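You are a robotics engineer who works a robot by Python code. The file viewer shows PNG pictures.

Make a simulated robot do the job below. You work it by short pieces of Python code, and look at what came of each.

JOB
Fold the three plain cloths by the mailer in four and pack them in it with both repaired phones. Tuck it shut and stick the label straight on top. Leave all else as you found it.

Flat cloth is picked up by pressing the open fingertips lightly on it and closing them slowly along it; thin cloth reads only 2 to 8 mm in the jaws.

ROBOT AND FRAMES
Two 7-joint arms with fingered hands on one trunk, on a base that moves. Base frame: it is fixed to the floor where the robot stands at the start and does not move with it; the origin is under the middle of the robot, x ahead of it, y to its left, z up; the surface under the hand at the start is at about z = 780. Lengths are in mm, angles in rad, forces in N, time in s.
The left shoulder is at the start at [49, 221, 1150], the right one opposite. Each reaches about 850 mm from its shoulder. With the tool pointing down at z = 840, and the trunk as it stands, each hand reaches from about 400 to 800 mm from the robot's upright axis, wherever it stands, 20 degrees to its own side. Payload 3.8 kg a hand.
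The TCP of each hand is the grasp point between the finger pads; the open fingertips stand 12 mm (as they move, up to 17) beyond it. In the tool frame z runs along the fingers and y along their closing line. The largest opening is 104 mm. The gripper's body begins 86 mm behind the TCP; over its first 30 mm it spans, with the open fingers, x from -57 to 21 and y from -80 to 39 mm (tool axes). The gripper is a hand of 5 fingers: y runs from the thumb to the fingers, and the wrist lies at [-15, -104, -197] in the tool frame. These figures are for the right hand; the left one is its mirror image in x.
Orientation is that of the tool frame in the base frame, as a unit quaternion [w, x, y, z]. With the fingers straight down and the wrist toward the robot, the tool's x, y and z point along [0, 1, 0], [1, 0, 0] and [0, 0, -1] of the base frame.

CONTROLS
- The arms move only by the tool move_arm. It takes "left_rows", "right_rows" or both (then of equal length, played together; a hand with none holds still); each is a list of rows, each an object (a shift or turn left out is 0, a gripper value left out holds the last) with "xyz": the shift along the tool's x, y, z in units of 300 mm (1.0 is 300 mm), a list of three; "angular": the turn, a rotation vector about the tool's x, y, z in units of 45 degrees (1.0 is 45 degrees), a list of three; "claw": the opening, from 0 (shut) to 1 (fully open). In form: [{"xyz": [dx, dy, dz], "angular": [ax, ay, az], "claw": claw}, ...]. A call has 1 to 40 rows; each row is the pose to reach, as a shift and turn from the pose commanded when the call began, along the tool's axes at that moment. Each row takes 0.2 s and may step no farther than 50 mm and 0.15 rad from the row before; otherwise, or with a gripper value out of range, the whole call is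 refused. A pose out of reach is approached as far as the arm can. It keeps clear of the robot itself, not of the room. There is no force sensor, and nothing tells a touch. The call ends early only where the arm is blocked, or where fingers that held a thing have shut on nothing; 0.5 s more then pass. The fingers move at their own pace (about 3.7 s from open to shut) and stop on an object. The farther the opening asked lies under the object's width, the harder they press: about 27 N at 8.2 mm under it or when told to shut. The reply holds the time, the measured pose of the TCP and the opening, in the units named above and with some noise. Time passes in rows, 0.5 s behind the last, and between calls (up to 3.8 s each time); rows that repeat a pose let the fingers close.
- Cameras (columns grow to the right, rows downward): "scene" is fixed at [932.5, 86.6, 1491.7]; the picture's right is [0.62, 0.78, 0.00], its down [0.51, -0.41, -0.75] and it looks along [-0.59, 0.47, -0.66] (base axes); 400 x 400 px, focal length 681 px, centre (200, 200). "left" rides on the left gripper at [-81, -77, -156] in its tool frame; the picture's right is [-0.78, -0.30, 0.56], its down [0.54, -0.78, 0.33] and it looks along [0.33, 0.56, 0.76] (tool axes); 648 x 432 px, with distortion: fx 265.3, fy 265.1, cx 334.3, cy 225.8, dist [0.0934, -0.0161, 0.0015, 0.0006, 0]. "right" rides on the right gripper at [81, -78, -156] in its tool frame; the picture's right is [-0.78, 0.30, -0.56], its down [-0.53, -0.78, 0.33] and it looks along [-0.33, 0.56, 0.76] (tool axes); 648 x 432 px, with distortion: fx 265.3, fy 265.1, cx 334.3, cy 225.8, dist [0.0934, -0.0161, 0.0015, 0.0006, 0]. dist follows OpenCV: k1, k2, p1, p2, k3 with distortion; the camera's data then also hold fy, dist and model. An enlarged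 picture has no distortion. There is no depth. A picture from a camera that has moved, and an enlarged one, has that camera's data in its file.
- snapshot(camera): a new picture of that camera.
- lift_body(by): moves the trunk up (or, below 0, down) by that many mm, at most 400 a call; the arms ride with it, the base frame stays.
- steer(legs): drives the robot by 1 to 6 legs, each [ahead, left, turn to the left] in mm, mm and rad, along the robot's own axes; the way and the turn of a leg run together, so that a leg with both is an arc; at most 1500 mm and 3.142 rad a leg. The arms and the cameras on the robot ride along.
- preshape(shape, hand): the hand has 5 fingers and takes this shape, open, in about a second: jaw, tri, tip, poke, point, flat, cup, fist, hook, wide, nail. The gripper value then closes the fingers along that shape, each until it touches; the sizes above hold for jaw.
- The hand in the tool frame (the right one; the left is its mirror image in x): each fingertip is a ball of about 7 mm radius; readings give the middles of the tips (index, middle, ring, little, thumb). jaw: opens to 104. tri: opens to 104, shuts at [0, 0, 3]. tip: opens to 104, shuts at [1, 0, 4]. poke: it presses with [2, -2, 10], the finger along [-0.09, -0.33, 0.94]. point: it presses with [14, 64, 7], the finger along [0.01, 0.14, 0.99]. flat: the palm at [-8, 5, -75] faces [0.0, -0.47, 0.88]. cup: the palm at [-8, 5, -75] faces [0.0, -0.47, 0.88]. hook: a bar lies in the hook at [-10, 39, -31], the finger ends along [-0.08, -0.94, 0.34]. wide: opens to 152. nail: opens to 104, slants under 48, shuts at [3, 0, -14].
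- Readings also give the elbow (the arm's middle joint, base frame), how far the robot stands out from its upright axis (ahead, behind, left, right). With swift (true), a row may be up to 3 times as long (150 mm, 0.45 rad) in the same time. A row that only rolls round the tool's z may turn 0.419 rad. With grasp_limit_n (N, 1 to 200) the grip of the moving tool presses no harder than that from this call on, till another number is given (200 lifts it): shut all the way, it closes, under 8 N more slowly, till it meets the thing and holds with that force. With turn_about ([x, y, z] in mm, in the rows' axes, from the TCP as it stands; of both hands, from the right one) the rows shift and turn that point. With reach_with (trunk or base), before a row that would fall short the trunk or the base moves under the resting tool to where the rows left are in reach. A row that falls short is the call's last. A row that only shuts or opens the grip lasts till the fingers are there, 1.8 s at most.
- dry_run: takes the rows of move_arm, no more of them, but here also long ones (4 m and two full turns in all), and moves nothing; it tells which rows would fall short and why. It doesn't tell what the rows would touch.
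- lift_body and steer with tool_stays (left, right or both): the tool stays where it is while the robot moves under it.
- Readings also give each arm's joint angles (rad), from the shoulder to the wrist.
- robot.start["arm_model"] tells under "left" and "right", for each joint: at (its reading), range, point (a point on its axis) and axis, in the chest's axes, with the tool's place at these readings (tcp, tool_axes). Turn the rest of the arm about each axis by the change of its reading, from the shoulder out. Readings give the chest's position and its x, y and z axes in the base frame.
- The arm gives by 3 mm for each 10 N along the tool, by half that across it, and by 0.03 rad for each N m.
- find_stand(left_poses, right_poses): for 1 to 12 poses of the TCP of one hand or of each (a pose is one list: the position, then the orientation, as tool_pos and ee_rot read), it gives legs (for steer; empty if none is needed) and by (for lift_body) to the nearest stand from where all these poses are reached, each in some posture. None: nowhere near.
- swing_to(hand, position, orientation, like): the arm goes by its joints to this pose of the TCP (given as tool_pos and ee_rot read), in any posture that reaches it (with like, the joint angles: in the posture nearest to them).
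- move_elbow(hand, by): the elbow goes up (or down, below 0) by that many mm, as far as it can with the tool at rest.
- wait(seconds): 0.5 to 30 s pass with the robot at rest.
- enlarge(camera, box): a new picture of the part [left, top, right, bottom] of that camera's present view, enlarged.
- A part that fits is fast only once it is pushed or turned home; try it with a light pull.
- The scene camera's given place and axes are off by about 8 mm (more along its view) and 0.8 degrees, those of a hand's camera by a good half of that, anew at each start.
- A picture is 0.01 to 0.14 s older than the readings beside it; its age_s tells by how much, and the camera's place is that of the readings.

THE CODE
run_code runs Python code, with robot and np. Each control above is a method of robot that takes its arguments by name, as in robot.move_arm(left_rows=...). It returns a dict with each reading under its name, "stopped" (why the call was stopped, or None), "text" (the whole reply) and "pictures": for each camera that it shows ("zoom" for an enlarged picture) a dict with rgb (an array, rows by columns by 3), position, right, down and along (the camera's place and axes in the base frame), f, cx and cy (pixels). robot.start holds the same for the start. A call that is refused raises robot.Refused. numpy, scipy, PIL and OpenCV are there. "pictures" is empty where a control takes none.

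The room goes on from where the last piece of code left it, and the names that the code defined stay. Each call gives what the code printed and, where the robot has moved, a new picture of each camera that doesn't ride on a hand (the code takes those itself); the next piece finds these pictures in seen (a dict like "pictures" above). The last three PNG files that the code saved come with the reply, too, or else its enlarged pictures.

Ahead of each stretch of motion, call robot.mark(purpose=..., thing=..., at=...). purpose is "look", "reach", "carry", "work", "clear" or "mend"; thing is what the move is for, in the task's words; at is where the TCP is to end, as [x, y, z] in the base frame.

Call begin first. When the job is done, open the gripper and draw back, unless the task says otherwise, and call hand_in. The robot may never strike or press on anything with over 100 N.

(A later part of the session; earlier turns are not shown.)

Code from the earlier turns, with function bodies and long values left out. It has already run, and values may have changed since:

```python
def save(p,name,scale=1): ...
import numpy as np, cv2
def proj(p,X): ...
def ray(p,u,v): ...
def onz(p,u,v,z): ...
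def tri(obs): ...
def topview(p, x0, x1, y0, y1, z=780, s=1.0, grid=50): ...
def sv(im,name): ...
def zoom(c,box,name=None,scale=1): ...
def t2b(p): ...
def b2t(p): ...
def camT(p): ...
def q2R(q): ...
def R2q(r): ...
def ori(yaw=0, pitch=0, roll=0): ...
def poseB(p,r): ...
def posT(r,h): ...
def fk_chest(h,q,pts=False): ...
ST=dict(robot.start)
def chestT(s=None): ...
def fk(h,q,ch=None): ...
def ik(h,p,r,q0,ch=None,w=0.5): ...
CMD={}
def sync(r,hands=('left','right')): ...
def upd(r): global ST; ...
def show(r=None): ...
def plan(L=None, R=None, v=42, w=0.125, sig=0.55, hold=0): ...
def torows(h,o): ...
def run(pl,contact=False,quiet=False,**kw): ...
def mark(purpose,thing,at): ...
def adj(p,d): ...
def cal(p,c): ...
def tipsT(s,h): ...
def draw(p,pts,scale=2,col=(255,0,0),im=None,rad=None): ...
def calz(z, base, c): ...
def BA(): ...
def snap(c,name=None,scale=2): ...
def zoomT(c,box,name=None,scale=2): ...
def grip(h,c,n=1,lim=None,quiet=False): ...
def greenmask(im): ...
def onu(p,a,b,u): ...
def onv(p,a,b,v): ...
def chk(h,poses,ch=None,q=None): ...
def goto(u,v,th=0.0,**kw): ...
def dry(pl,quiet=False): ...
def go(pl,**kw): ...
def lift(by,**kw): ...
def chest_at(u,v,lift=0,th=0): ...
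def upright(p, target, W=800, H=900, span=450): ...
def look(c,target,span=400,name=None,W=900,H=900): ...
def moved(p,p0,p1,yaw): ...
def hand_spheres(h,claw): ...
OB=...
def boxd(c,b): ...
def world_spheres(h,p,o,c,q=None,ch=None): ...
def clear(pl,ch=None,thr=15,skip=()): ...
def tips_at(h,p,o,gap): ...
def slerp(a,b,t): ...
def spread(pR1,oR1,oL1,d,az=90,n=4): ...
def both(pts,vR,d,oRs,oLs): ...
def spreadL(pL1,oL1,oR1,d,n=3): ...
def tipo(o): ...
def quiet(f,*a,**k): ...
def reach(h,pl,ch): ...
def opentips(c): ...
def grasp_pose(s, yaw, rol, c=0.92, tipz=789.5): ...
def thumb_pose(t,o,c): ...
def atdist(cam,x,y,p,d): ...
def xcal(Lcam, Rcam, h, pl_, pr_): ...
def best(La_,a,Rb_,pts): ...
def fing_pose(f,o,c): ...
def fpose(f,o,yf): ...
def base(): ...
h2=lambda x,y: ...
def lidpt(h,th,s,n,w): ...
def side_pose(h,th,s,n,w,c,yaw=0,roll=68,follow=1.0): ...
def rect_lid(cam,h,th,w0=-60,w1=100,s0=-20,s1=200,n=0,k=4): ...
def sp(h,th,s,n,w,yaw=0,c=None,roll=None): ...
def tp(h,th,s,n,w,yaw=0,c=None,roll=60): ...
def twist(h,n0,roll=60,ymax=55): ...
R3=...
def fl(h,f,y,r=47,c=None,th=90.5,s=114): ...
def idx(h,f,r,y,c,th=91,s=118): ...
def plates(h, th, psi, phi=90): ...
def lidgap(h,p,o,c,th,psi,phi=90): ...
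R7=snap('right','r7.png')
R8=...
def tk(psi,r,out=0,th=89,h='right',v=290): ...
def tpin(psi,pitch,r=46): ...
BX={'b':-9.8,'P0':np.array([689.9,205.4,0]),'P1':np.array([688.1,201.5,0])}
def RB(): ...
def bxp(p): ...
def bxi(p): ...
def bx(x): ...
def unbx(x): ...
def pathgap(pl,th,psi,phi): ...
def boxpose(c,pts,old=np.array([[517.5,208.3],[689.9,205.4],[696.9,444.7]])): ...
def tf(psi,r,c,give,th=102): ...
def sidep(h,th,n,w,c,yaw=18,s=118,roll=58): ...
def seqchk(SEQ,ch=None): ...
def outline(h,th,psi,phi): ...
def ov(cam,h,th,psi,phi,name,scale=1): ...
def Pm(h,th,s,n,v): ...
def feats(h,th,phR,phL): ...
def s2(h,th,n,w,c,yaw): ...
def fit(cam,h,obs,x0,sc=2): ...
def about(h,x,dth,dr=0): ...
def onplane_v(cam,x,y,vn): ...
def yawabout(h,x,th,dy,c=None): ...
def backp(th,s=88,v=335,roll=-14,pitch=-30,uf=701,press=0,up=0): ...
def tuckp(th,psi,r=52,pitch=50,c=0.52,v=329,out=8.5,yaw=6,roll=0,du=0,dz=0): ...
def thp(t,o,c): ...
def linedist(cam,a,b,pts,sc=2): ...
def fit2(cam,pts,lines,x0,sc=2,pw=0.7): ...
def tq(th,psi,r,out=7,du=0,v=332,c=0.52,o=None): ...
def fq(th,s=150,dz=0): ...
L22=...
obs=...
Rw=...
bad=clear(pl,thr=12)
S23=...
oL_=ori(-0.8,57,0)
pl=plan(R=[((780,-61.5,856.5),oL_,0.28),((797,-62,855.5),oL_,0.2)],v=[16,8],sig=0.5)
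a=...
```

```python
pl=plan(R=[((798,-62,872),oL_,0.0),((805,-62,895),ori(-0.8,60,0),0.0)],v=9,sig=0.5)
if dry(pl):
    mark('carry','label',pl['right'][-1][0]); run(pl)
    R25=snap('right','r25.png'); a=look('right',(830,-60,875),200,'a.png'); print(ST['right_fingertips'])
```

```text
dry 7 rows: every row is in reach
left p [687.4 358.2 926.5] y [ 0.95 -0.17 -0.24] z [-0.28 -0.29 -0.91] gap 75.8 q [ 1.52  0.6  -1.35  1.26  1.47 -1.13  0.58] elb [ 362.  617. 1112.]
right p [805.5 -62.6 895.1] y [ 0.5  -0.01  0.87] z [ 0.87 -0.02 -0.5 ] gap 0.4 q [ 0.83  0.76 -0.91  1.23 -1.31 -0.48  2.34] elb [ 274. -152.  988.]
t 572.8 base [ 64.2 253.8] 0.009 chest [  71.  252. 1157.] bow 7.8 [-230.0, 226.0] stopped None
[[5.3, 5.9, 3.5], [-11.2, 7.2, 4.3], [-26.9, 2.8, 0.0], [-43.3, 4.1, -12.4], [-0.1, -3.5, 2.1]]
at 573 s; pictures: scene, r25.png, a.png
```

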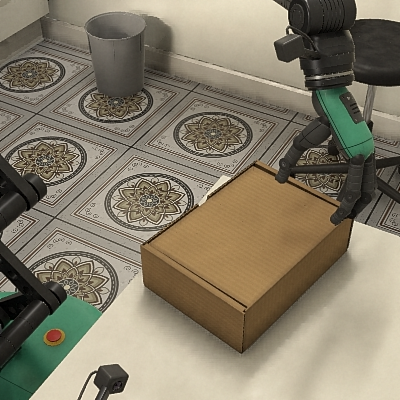

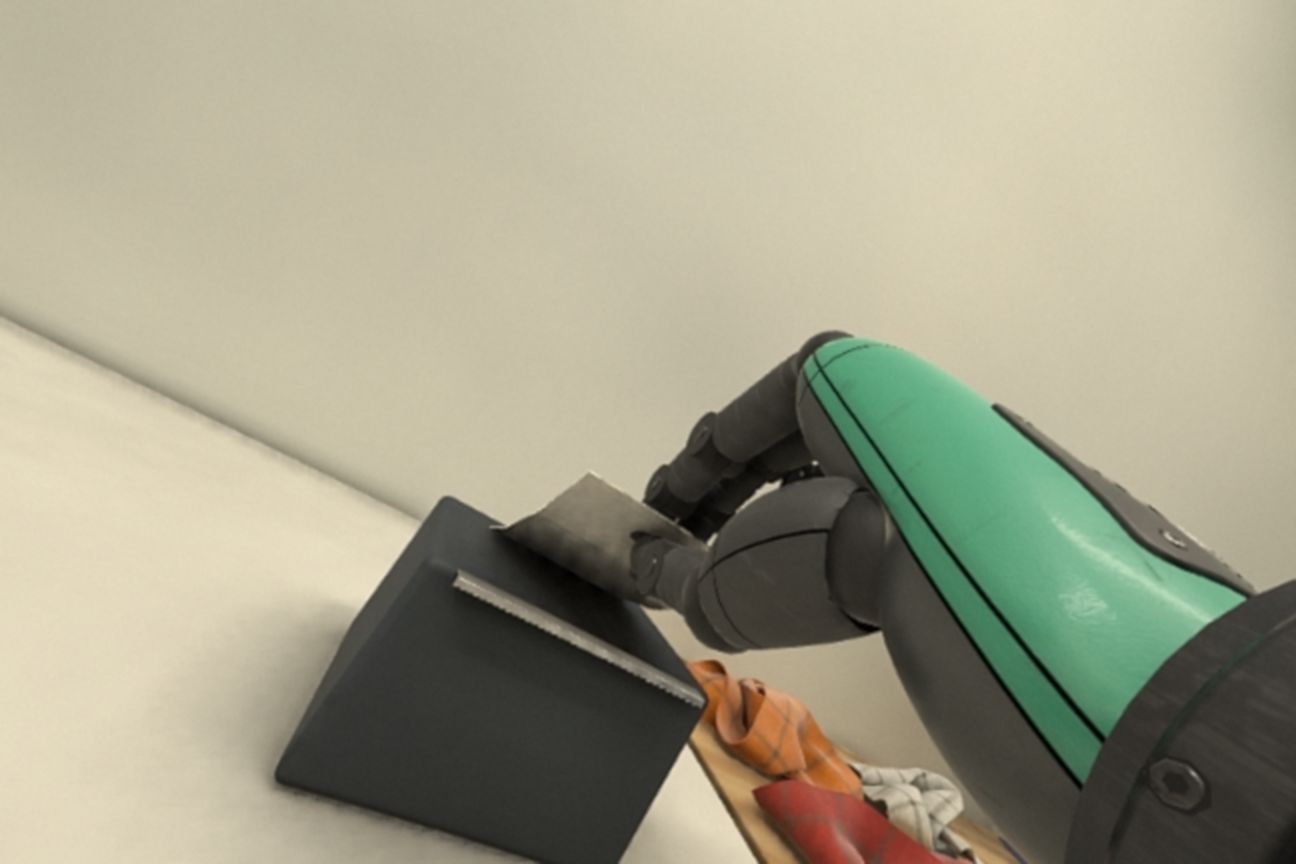

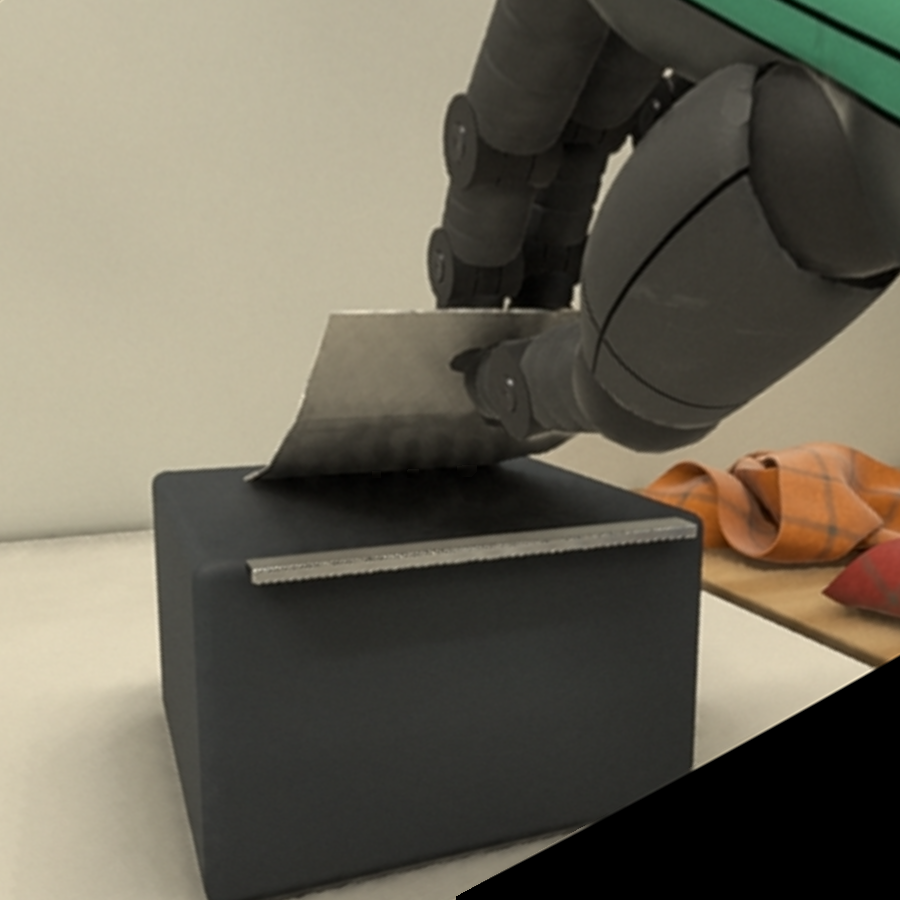

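```python
pl=plan(R=[((817,-62,925),ori(-0.8,61,0),0.0),((818,-62,958),ori(-0.8,62,0),0.0)],v=11,sig=0.5)
if dry(pl):
    mark('carry','label',pl['right'][-1][0]); run(pl)
    R26=snap('right','r26.png'); a26=look('right',(850,-60,925),200,'a.png'); print(ST['right_fingertips'])
```

```text
dry 8 rows: every row is in reach
left p [687.4 358.2 926.5] y [ 0.95 -0.17 -0.24] z [-0.28 -0.3  -0.91] gap 75.8 q [ 1.52  0.6  -1.35  1.26  1.47 -1.13  0.59] elb [ 362.  617. 1111.]
right p [817.6 -61.9 958. ] y [ 0.47 -0.    0.88] z [ 0.88 -0.01 -0.47] gap 1.5 q [ 0.9   0.8  -0.89  1.31 -1.13 -0.44  2.17] elb [ 280. -161. 1007.]
t 574.8 base [ 64.3 253.7] 0.009 chest [  72.  252. 1157.] bow 7.8 [-230.0, 226.0] stopped None
[[5.5, 5.3, 3.8], [-11.2, 7.2, 4.3], [-26.9, 2.8, 0.0], [-43.3, 4.1, -12.4], [0.4, -4.4, 0.0]]
at 575 s; pictures: scene, r26.png, a.png
```

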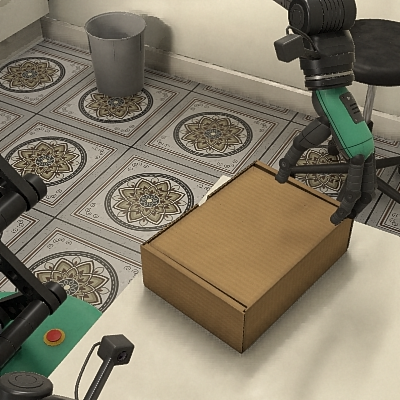

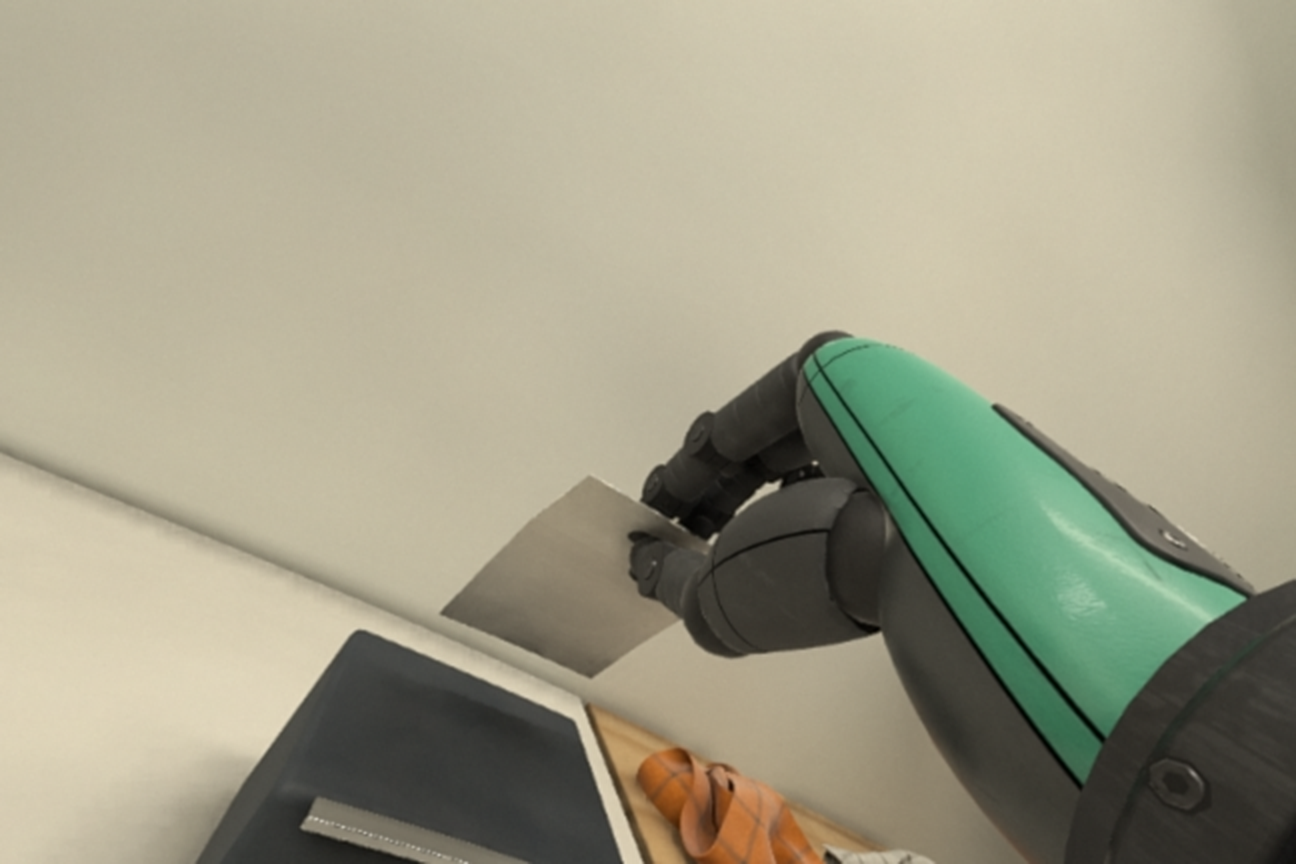

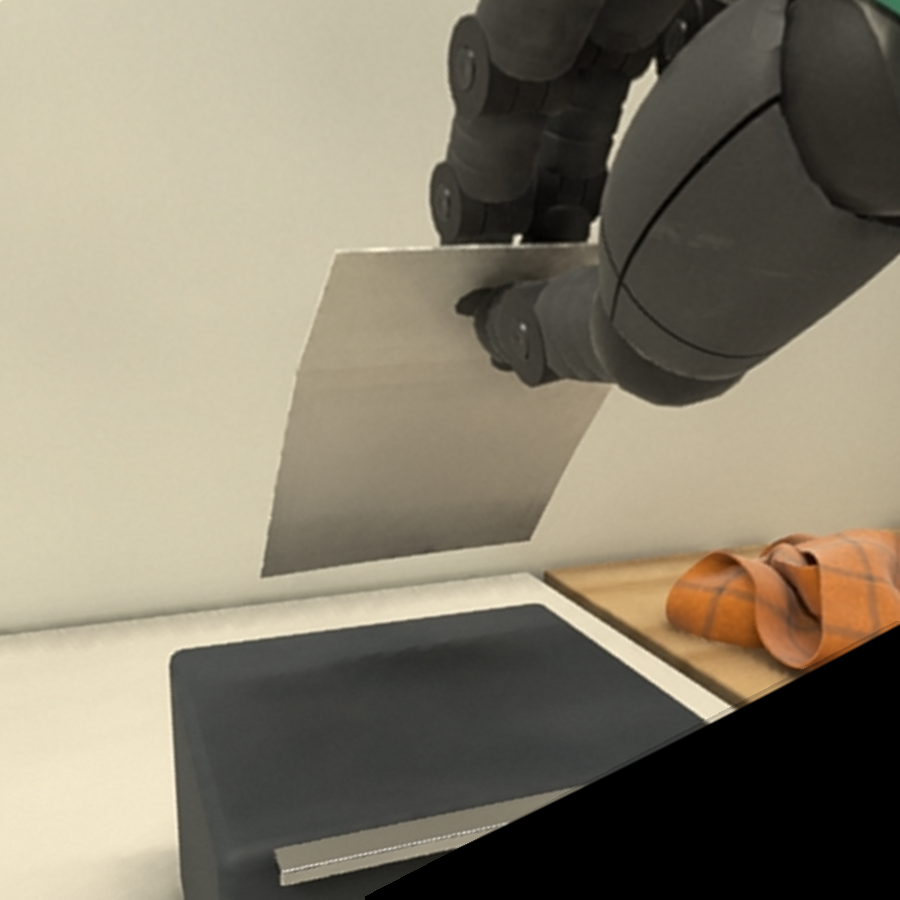

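```python
pR,oR=posT(ST,'right')
FLc=onv(a26,263,577,-23.3); FRc=onv(a26,530,540,-99.6); NL=onv(a26,335,251,-23.3)
print(np.round(FLc,1),np.round(FRc,1),np.round(NL,1),'len',np.linalg.norm(FLc-NL).round(1))
far=(FLc+FRc)/2; print('far edge from TCP',np.round(far-pR,1))
r_=boxpose(S23,[(146,624),(503,856),(872,476)])
P=np.array([onz(S23,*x,858) for x in [(130,480),(509,710),(541,162)]]); print(np.round([bxi(p) for p in P],1))
print('left cam',[np.round(bxi(onz(L22,x/2,y/2,860)),1) for x,y in[(610,541),(800,473),(993,402),(1268,832),(541,672),(577,862)]])
```

```text
[882.7 -23.3 889.9] [889.8 -99.6 889.5] [806.2 -23.3 967.5] len 108.9
far edge from TCP [ 68.6   0.5 -68.3]
[[509.1, 238.9], [679.2, 199.3], [734.6, 438.0]] yaw -11.51 back right -> [678.9 202.    0. ]
[[517.5 207.9 858. ]
 [690.8 204.7 858. ]
 [525.2 451.1 858. ]]
left cam [array([690. , 396.8, 860. ]), array([688.3, 296.5, 860. ]), array([688.3, 203.1, 860. ]), array([518.4, 206.3, 860. ]), array([643.3, 446. , 860. ]), array([569.3, 447.5, 860. ])]
at 575 s; pictures: none, as the robot has not moved
```

```python
BX.update(r_); OB.pop('label',None)
oP=ori(-0.8,62,0)
Rw=[((700,130,962),ori(-6,62,0),0.0),bx(((592,327,949),oP,0.0))]
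oW=ori(0,-8,-14)
Lw=[bx(((700,392,930),oW,0.2)),bx(((700,392,925),oW,0.03))]
pl=plan(L=Lw,R=Rw,v=[32,28],sig=0.9); print(len(pl['left']))
pathgap(pl,0,90,90); bad=clear(pl,thr=15)
chk('left',[pl['left'][-1][:2],bx(((648,318,868),oW))]); chk('right',[x[:2] for x in pl['right'][2::4]]+[bx(((564,327,883),oP))])
if not bad and dry(pl):
    mark('carry','label',pl['right'][-1][0]); run(pl)
    R27=snap('right','r27.png'); S27=look('scene',bxp((610,327,880)),300,'s27.png'); L27=snap('left','l27.png')
```

```text
18
left {}
right {}
clearance (mm,row,sphere): ok
left [726. 383. 925.] err 0.0 0.0 q [ 1.54  0.56 -1.37  1.14  1.41 -1.07  0.44] elb [ 368.  606. 1115.] wr [ 663.  459. 1125.]
left [660. 321. 868.] err 0.0 0.0 q [ 1.44  0.62 -1.44  1.47  1.2  -1.    0.78] elb [ 355.  620. 1088.] wr [ 597.  397. 1068.]
right [790. -17. 959.] err 0.0 0.0 q [ 0.86  0.82 -0.93  1.49 -0.94 -0.6   1.95] elb [ 272. -165. 1001.] wr [567. -24. 959.]
right [724.  92. 961.] err 0.0 0.0 q [ 0.78  0.71 -0.99  1.79 -0.83 -0.96  1.65] elb [ 270. -140.  972.] wr [500.  96. 962.]
right [671. 196. 958.] err 0.0 0.0 q [ 0.75  0.45 -1.09  1.83 -0.94 -1.23  1.48] elb [283. -72. 936.] wr [448. 213. 958.]
right [626. 298. 952.] err 0.0 0.0 q [ 0.75  0.14 -1.21  1.67 -1.08 -1.43  1.41] elb [290.  20. 917.] wr [404. 326. 952.]
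right [580. 346. 883.] err 0.0 0.0 q [ 0.66 -0.01 -1.34  1.45 -1.22 -1.54  1.56] elb [265.  64. 903.] wr [359. 379. 883.]
dry 18 rows: every row is in reach
left p [726.5 383.2 924.4] y [ 0.97 -0.2  -0.14] z [-0.18 -0.21 -0.96] gap 5.5 q [ 1.54  0.56 -1.36  1.13  1.41 -1.07  0.44] elb [ 367.  606. 1114.]
right p [607.4 341.2 949.7] y [ 0.46 -0.1   0.88] z [ 0.86 -0.19 -0.47] gap 1.1 q [ 0.75 -0.   -1.26  1.56 -1.13 -1.51  1.41] elb [288.  61. 919.]
t 578.8 base [ 64.3 253.7] 0.009 chest [  72.  252. 1158.] bow 7.8 [-230.0, 226.0] stopped None
at 579 s; pictures: scene, r27.png, s27.png, l27.png
```

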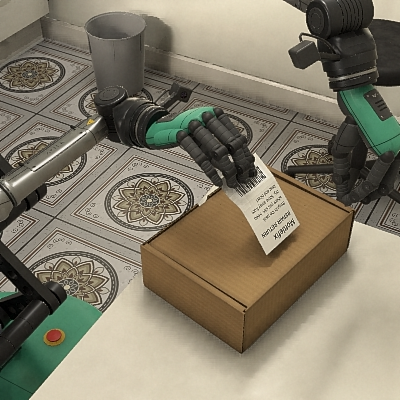

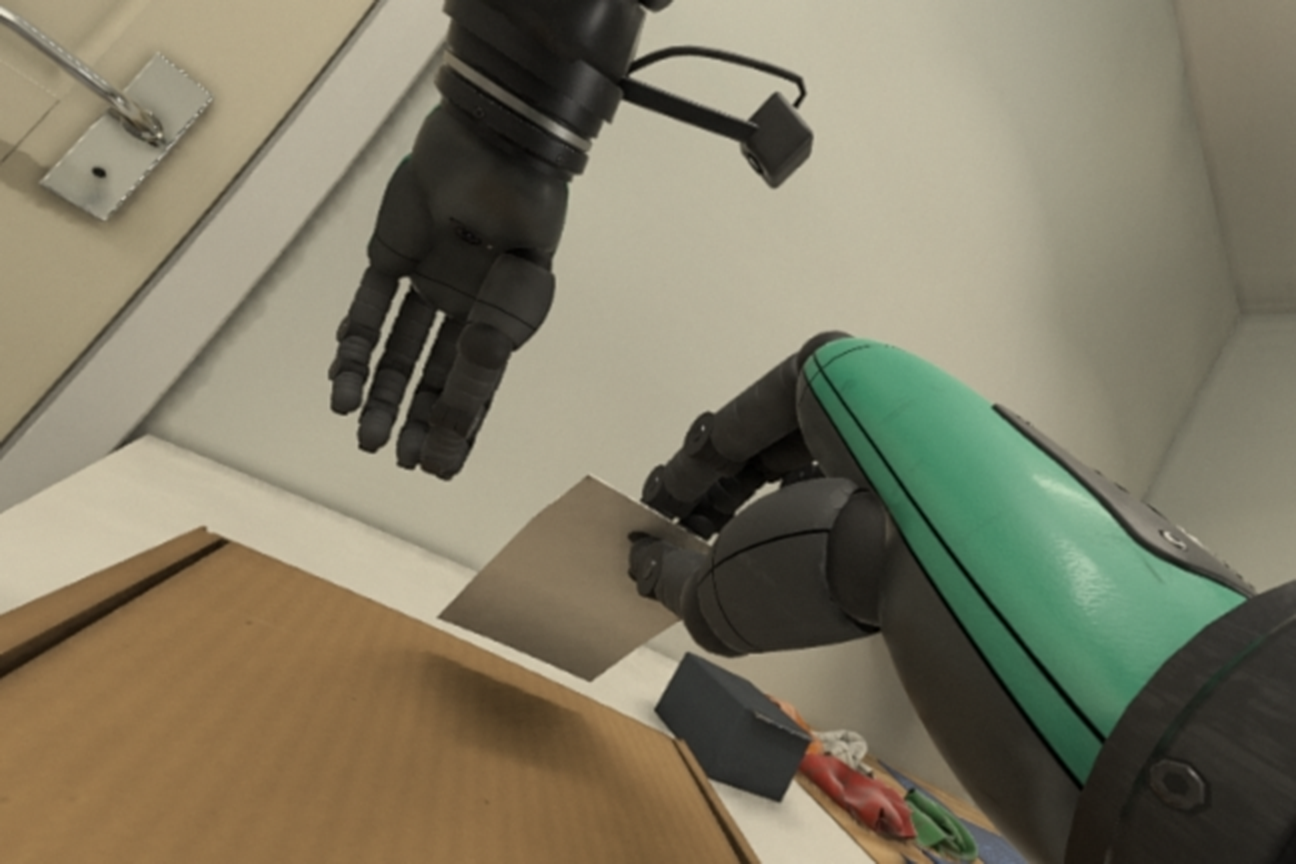

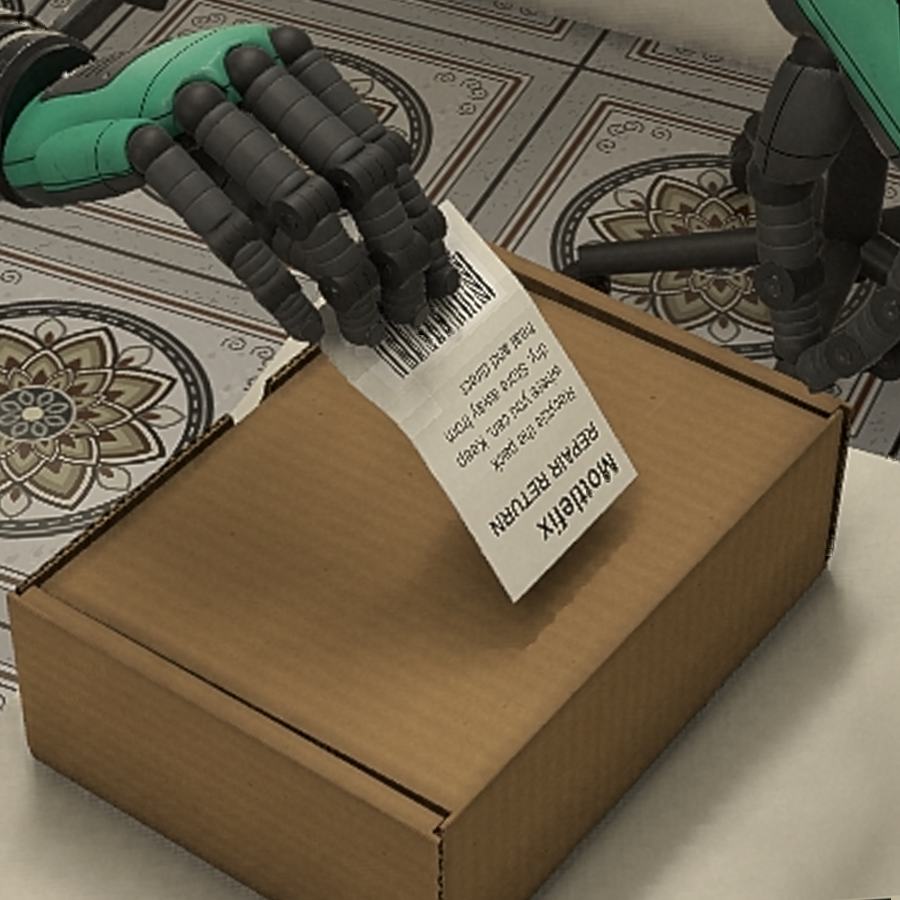

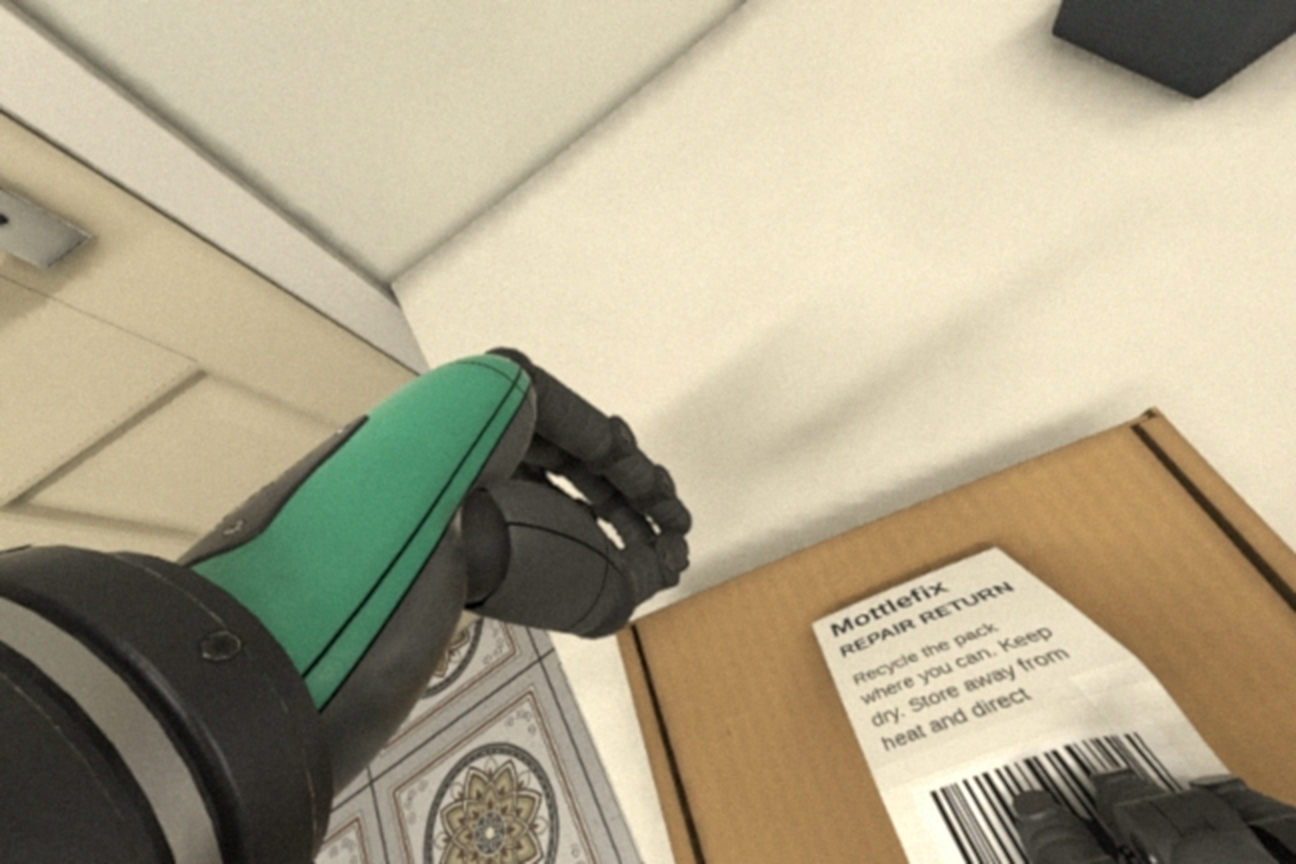

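```python
pts={'labL':[(L27,812/2,623/2),(R27,440/2,617/2),(S27,637,476)],'labR':[(L27,995/2,547/2),(R27,591/2,681/2),(S27,514,602)],
     'boxL':[(L27,615/2,630/2),(R27,204/2,527/2),(S27,851,409)],'boxR':[(L27,1155/2,408/2),(R27,684/2,740/2),(S27,441,831)]}
for use in((0,1,2),(0,1),(0,2),(1,2)):
    Q={k:bxi(tri([v[i] for i in use])[0]) for k,v in pts.items()}
    an=lambda a,b: np.degrees(np.arctan2(-(a-b)[0],(a-b)[1])).round(1)
    print(use,{k:np.round(v,1).tolist() for k,v in Q.items()},'label yaw',an(Q['labL'],Q['labR']),'box yaw',an(Q['boxL'],Q['boxR']))
print('near-left corner',np.round(bxi(tri([(R27,588/2,476/2),(S27,446,201)])[0]),1), np.round(bxi(posT(ST,'right')[0]),1))
```

```text
(0, 1, 2) {'labL': [663.4, 359.9, 875.9], 'labR': [664.4, 285.4, 878.0], 'boxL': [696.2, 449.0, 859.5], 'boxR': [691.9, 204.4, 863.1]} label yaw 0.8 box yaw -1.0
(0, 1) {'labL': [661.1, 361.2, 879.5], 'labR': [662.4, 287.7, 881.4], 'boxL': [691.6, 448.5, 864.9], 'boxR': [689.4, 207.5, 866.3]} label yaw 0.9 box yaw -0.5
(0, 2) {'labL': [662.2, 359.0, 871.3], 'labR': [663.1, 284.3, 874.3], 'boxL': [695.5, 449.9, 851.5], 'boxR': [691.0, 203.4, 860.8]} label yaw 0.7 box yaw -1.1
(1, 2) {'labL': [665.8, 360.5, 875.9], 'labR': [667.0, 284.7, 878.2], 'boxL': [699.3, 450.8, 859.9], 'boxR': [694.4, 203.5, 863.6]} label yaw 0.9 box yaw -1.1
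near-left corner [587.1 361.3 956.2] [592.1 327.5 949.7]
at 579 s; pictures: none, as the robot has not moved
```

```python
def lp(u,z,pitch): return bx(((u,331.5,z),ori(-1.6,pitch,0),0.0))
Rw=[lp(592,938,62),lp(591.5,931,62),lp(579,915,61),lp(571,899,59),lp(567.5,887,56)]
oQ=ori(0,-6,-6)
Lw=[None,None,bx(((685,360,918),ori(0,-7,-10),0.03)),bx(((660,325,905),oQ,0.03)),bx(((650,318,892),oQ,0.03))]
pl=plan(L=Lw,R=Rw,v=[7,5,14,14,9],sig=0.5); print(len(pl['left']))
pathgap(pl,0,90,90); bad=clear(pl,thr=12)
if not bad and dry(pl):
    mark('carry','label',pl['right'][-1][0]); run(pl)
    R28=snap('right','r28.png'); S28=look('scene',bxp((605,327,870)),300,'s28.png'); L28=snap('left','l28.png')
```

```text
13
left {'panel': (19, 12, 4), 'wallB': (31, 11, 4)}
right {'panel': (5, 12, 16), 'tuck': (15, 12, 17), 'wallF': (18, 12, 18)}
clearance (mm,row,sphere): ok
dry 13 rows: every row is in reach
left p [662.5 320.9 891.8] y [ 0.98 -0.19 -0.11] z [-0.12 -0.08 -0.99] gap 4.1 q [ 1.54  0.59 -1.5   1.51  1.11 -1.09  0.84] elb [ 364.  613. 1111.]
right p [584.7 350.2 886.7] y [ 0.55 -0.13  0.83] z [ 0.81 -0.19 -0.56] gap 0.0 q [ 0.72 -0.02 -1.34  1.48 -1.06 -1.58  1.5 ] elb [278.  69. 913.]
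t 581.9 base [ 64.3 253.8] 0.009 chest [  72.  252. 1158.] bow 7.8 [-230.0, 226.0] stopped None
at 582 s; pictures: scene, r28.png, s28.png, l28.png
```

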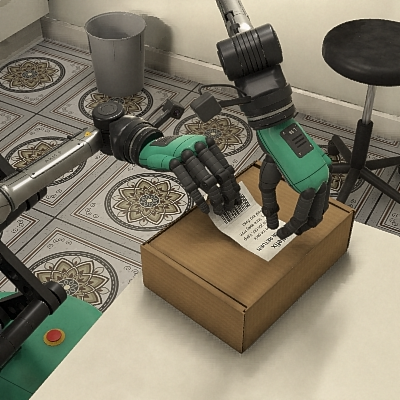

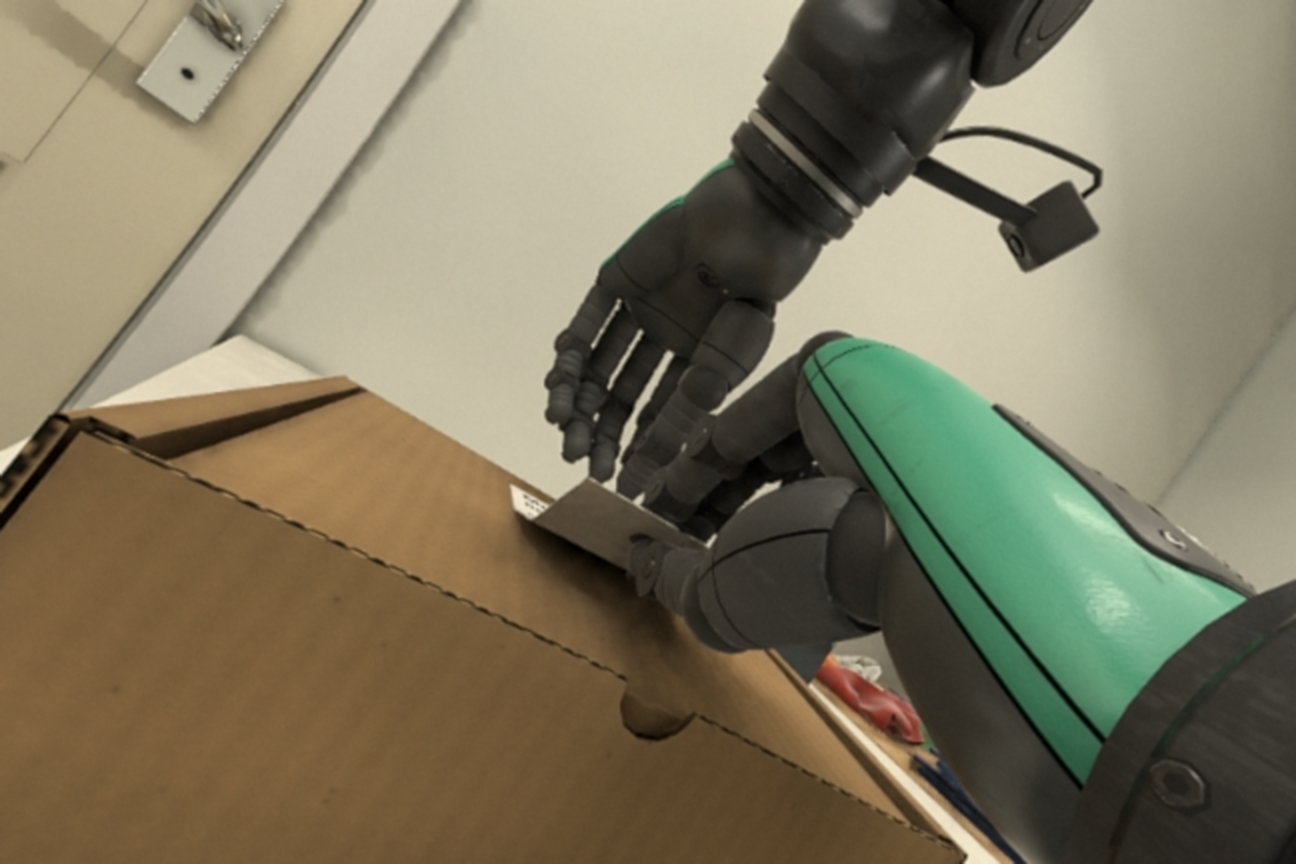

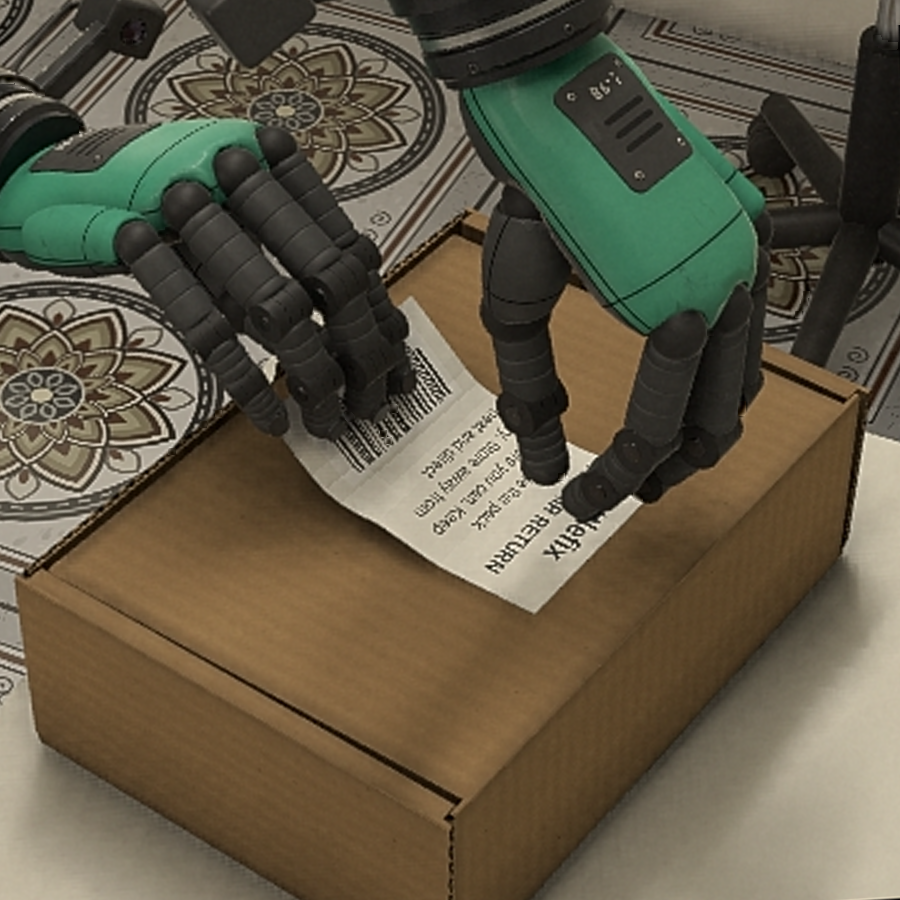

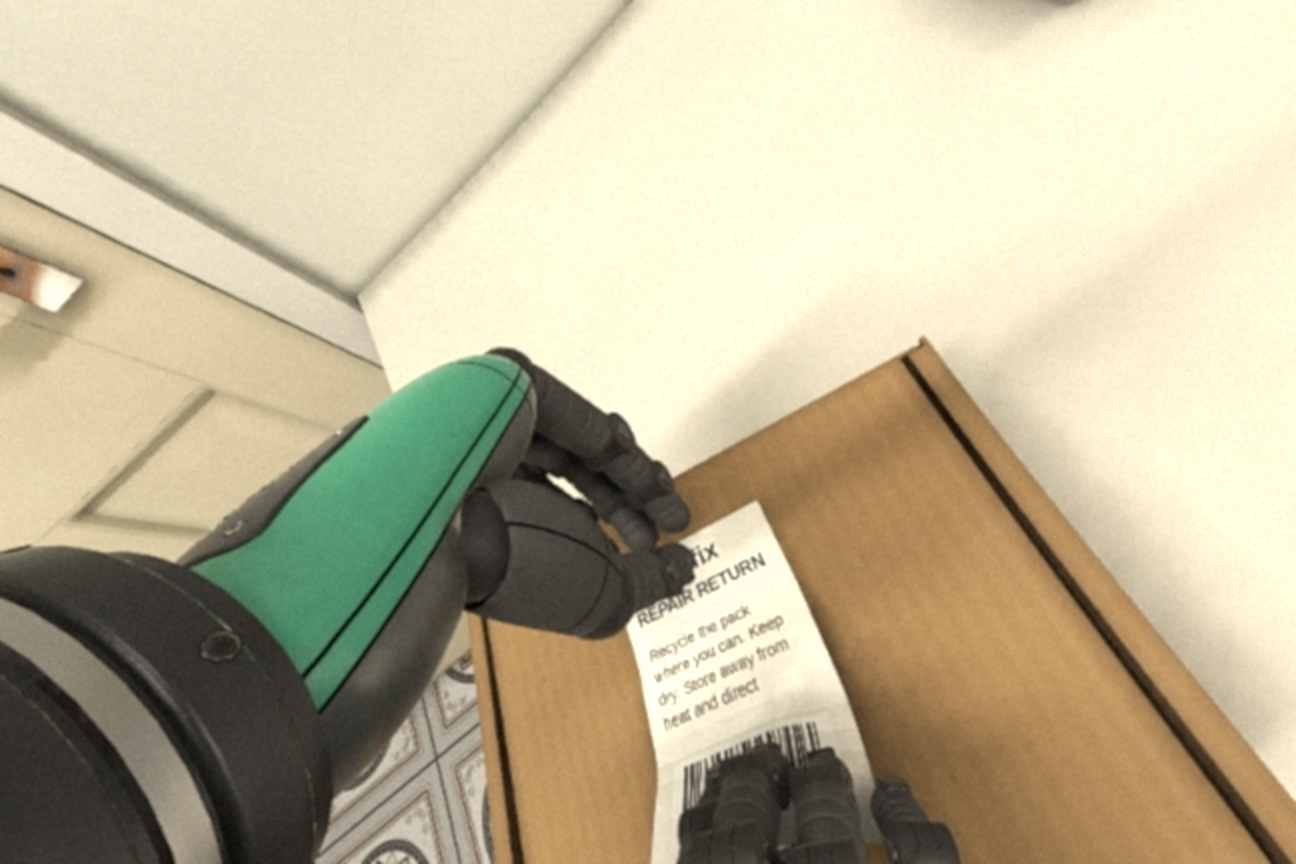

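```python
def ang(a,b): d=b-a; return round(float(np.degrees(np.arctan2(d[1],d[0]))),1)
for nm,c,sc,lab_far,lab_side,box_back,box_side in(('scene',S28,1,[(536,613),(640,503)],[(536,613),(425,559)],[(460,813),(858,398)],[(452,822),(17,578)]),
                                                  ('left',L28,2,[(757,501),(692,536)],[(757,501),(820,630)],[(905,352),(690,470)],[(928,340),(1290,795)])):
    f=lambda L:[bxi(onz(c,x/sc,y/sc,860)) for x,y in L]
    print(nm,'far edge',ang(*f(lab_far)),'box back',ang(*f(box_back)),'| side',ang(*f(lab_side)),'box side',ang(*f(box_side)),'corner',np.round(f(lab_far)[0],1),np.round(f(box_back)[0],1),np.round(f(box_side)[0],1))
print(np.round([bxi(p) for p in tipsT(ST,'left')],1))
```

```text
scene far edge 90.0 box back 88.5 | side -179.4 box side 179.2 corner [665.3 288.9 860. ] [692.7 207.5 860. ] [692.8 203.3 860. ]
left far edge 90.5 box back 89.3 | side -179.8 box side 179.0 corner [659.8 287.  860. ] [685.9 209.7 860. ] [685.6 200.9 860. ]
[[657.7 312.  887.8]
 [658.  329.4 886. ]
 [658.6 346.7 888.9]
 [662.1 362.6 898. ]
 [640.  318.2 889.3]]
at 582 s; pictures: none, as the robot has not moved
```

```python
pl=plan(L=[bx(((644,315,880),oQ,0.03)),bx(((644,315,869.5),oQ,0.03))],v=[9,5],sig=0.45)
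if not clear(pl,thr=12) and dry(pl):
    mark('work','label',pl['left'][-1][0]); run(pl,contact=True,quiet=True)
    print(np.round([bxi(p) for p in tipsT(ST,'left')],1), np.round(posT(ST,'left')[0]-CMD['left'][0],1))
    o56=ori(-1.6,56,0)
    pl=plan(R=[bx(((571,331.5,894),o56,0.18,4)),bx(((552,331.5,896),o56,0.22)),bx(((525,328,905),o56,0.22))],v=[5,9,14],sig=0.45)
    pathgap(pl,0,90,90)
    if not clear(pl,thr=12) and dry(pl):
        mark('clear','label',pl['right'][-1][0]); run(pl)
        R29=snap('right','r29.png'); S29=look('scene',bxp((605,327,870)),300,'s29.png'); L29=snap('left','l29.png')
```

```text
clearance (mm,row,sphere): ok
dry 5 rows: every row is in reach
[[651.6 308.2 866.5]
 [652.5 325.4 864.4]
 [652.9 342.9 867.5]
 [656.5 358.8 876.6]
 [633.9 314.6 867.9]] [ 0.  -0.   0.9]
right {'panel': (4, 4, 16), 'tuck': (11, 5, 17), 'wallF': (15, 7, 16)}
clearance (mm,row,sphere): ok
dry 10 rows: every row is in reach
left p [655.8 318.7 869.9] y [ 0.97 -0.2  -0.1 ] z [-0.12 -0.08 -0.99] gap 4.1 q [ 1.5   0.59 -1.51  1.52  1.07 -1.06  0.86] elb [ 362.  614. 1101.]
right p [541.6 354.4 905.4] y [ 0.54 -0.13  0.83] z [ 0.81 -0.19 -0.56] gap 22.9 q [ 0.67 -0.02 -1.38  1.62 -1.11 -1.66  1.41] elb [266.  66. 904.]
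t 585.8 base [ 64.3 253.7] 0.009 chest [  71.  252. 1158.] bow 7.8 [-230.0, 226.0] stopped None
at 586 s; pictures: scene, r29.png, s29.png, l29.png
```

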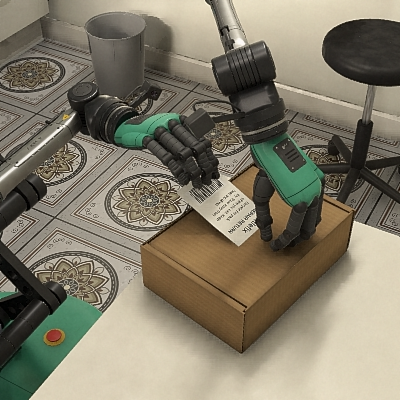

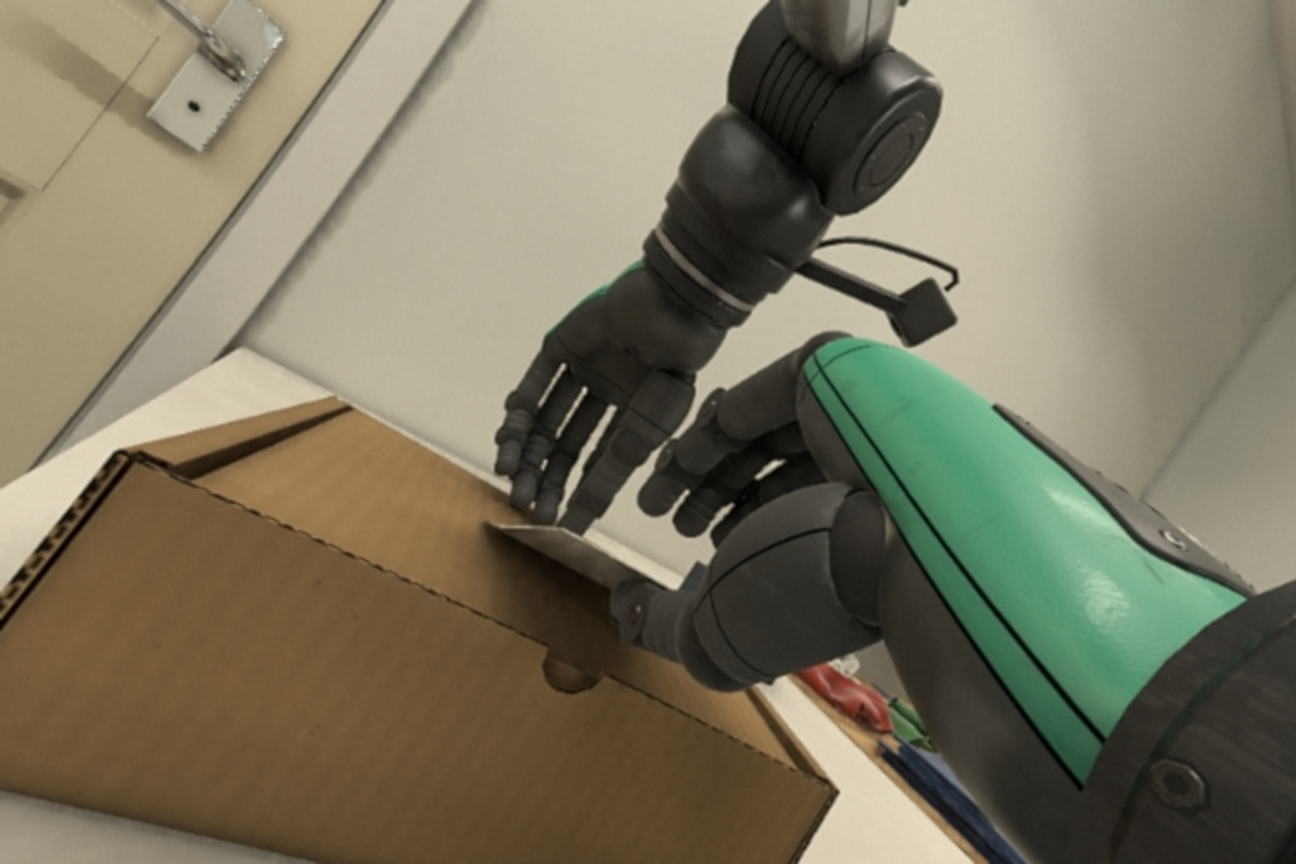

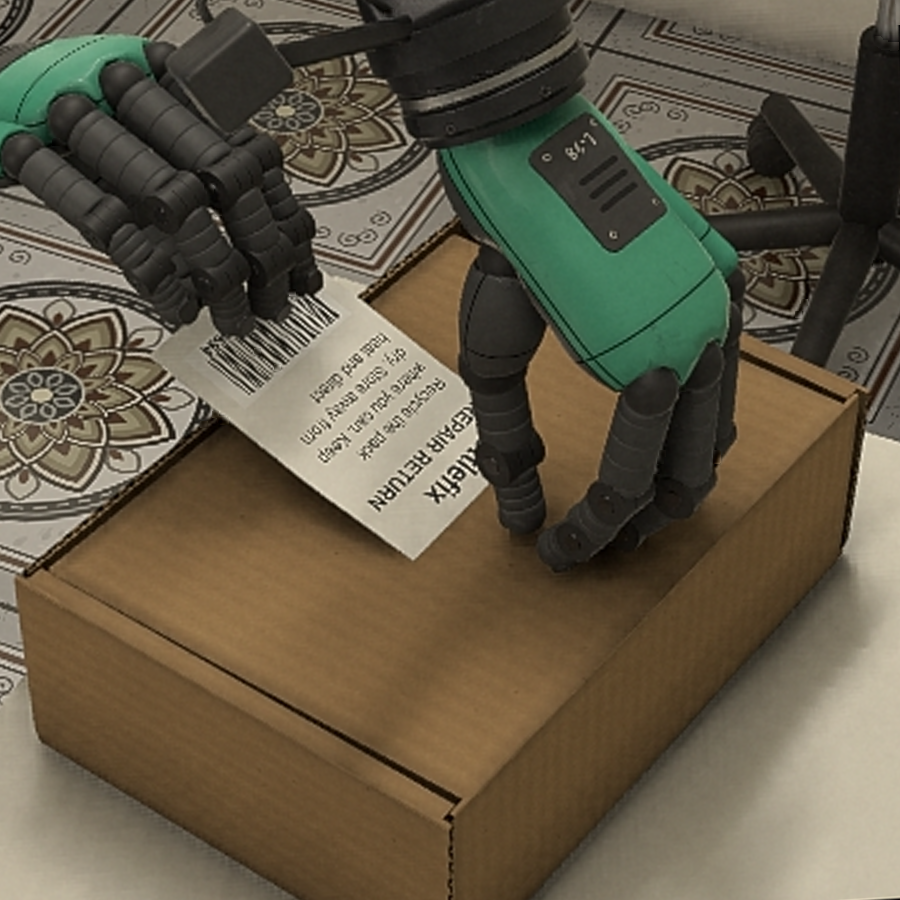

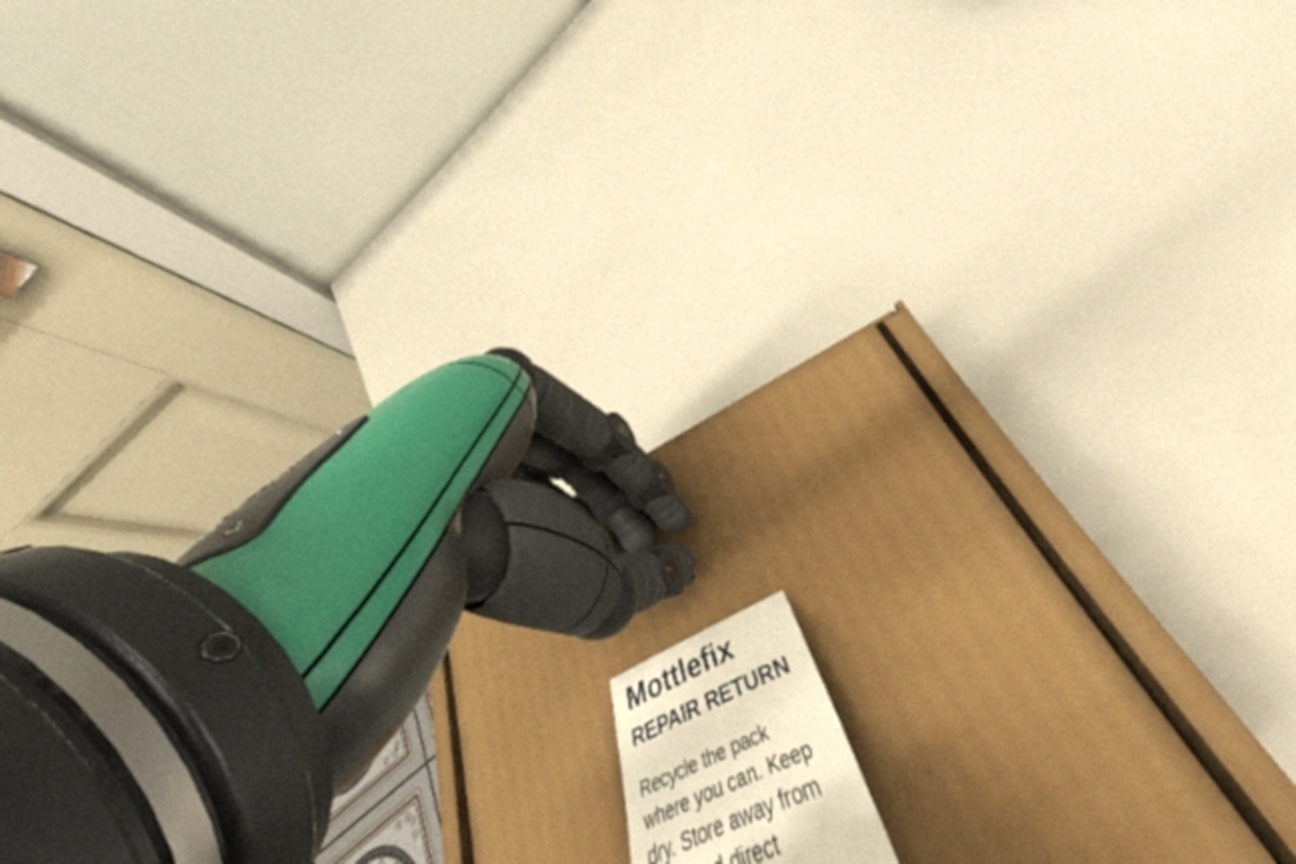

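```python
a=look('right',tipsT(ST,'right')[4]+[15,0,0],130,'a.png'); b=look('scene',bxp((640,320,865)),110,'b.png')
for nm,c,sc,lab_far,lab_side in(('scene',S29,1,[(414,560),(484,487)],[(414,560),(150,355)]),('left',L29,2,[(783,591),(611,681)],[(783,591),(897,862)])):
    f=lambda L:[bxi(onz(c,x/sc,y/sc,859)) for x,y in L]
    print(nm,'far edge',ang(*f(lab_far)),np.round(f(lab_far),1).tolist())
print('far-left',np.round(bxi(tri([(L29,611/2,681/2),(R29,485/2,521/2)])[0]),1),'far-right',np.round(bxi(tri([(L29,783/2,591/2),(S29,414,560)])[0]),1))
print(np.round([bxi(p) for p in tipsT(ST,'right')],1),ST['right_fingertips'])
```

```text
scene far edge 91.5 [[619.0, 286.8, 859.0], [617.9, 328.4, 859.0]]
left far edge 91.4 [[613.7, 285.1, 859.0], [612.0, 358.6, 859.0]]
far-left [613.2 362.3 861.3] far-right [615.8 287.7 855.3]
[[538.4 332.9 918.2]
 [537.8 316.2 918.4]
 [535.9 299.9 921. ]
 [525.5 285.4 929.5]
 [517.1 327.3 887.7]] [[5.9, 18.1, 3.9], [-10.8, 18.1, 3.7], [-27.2, 19.5, 1.0], [-41.9, 20.9, -12.0], [-0.3, -19.0, 3.4]]
at 586 s; pictures: a.png, b.png
```

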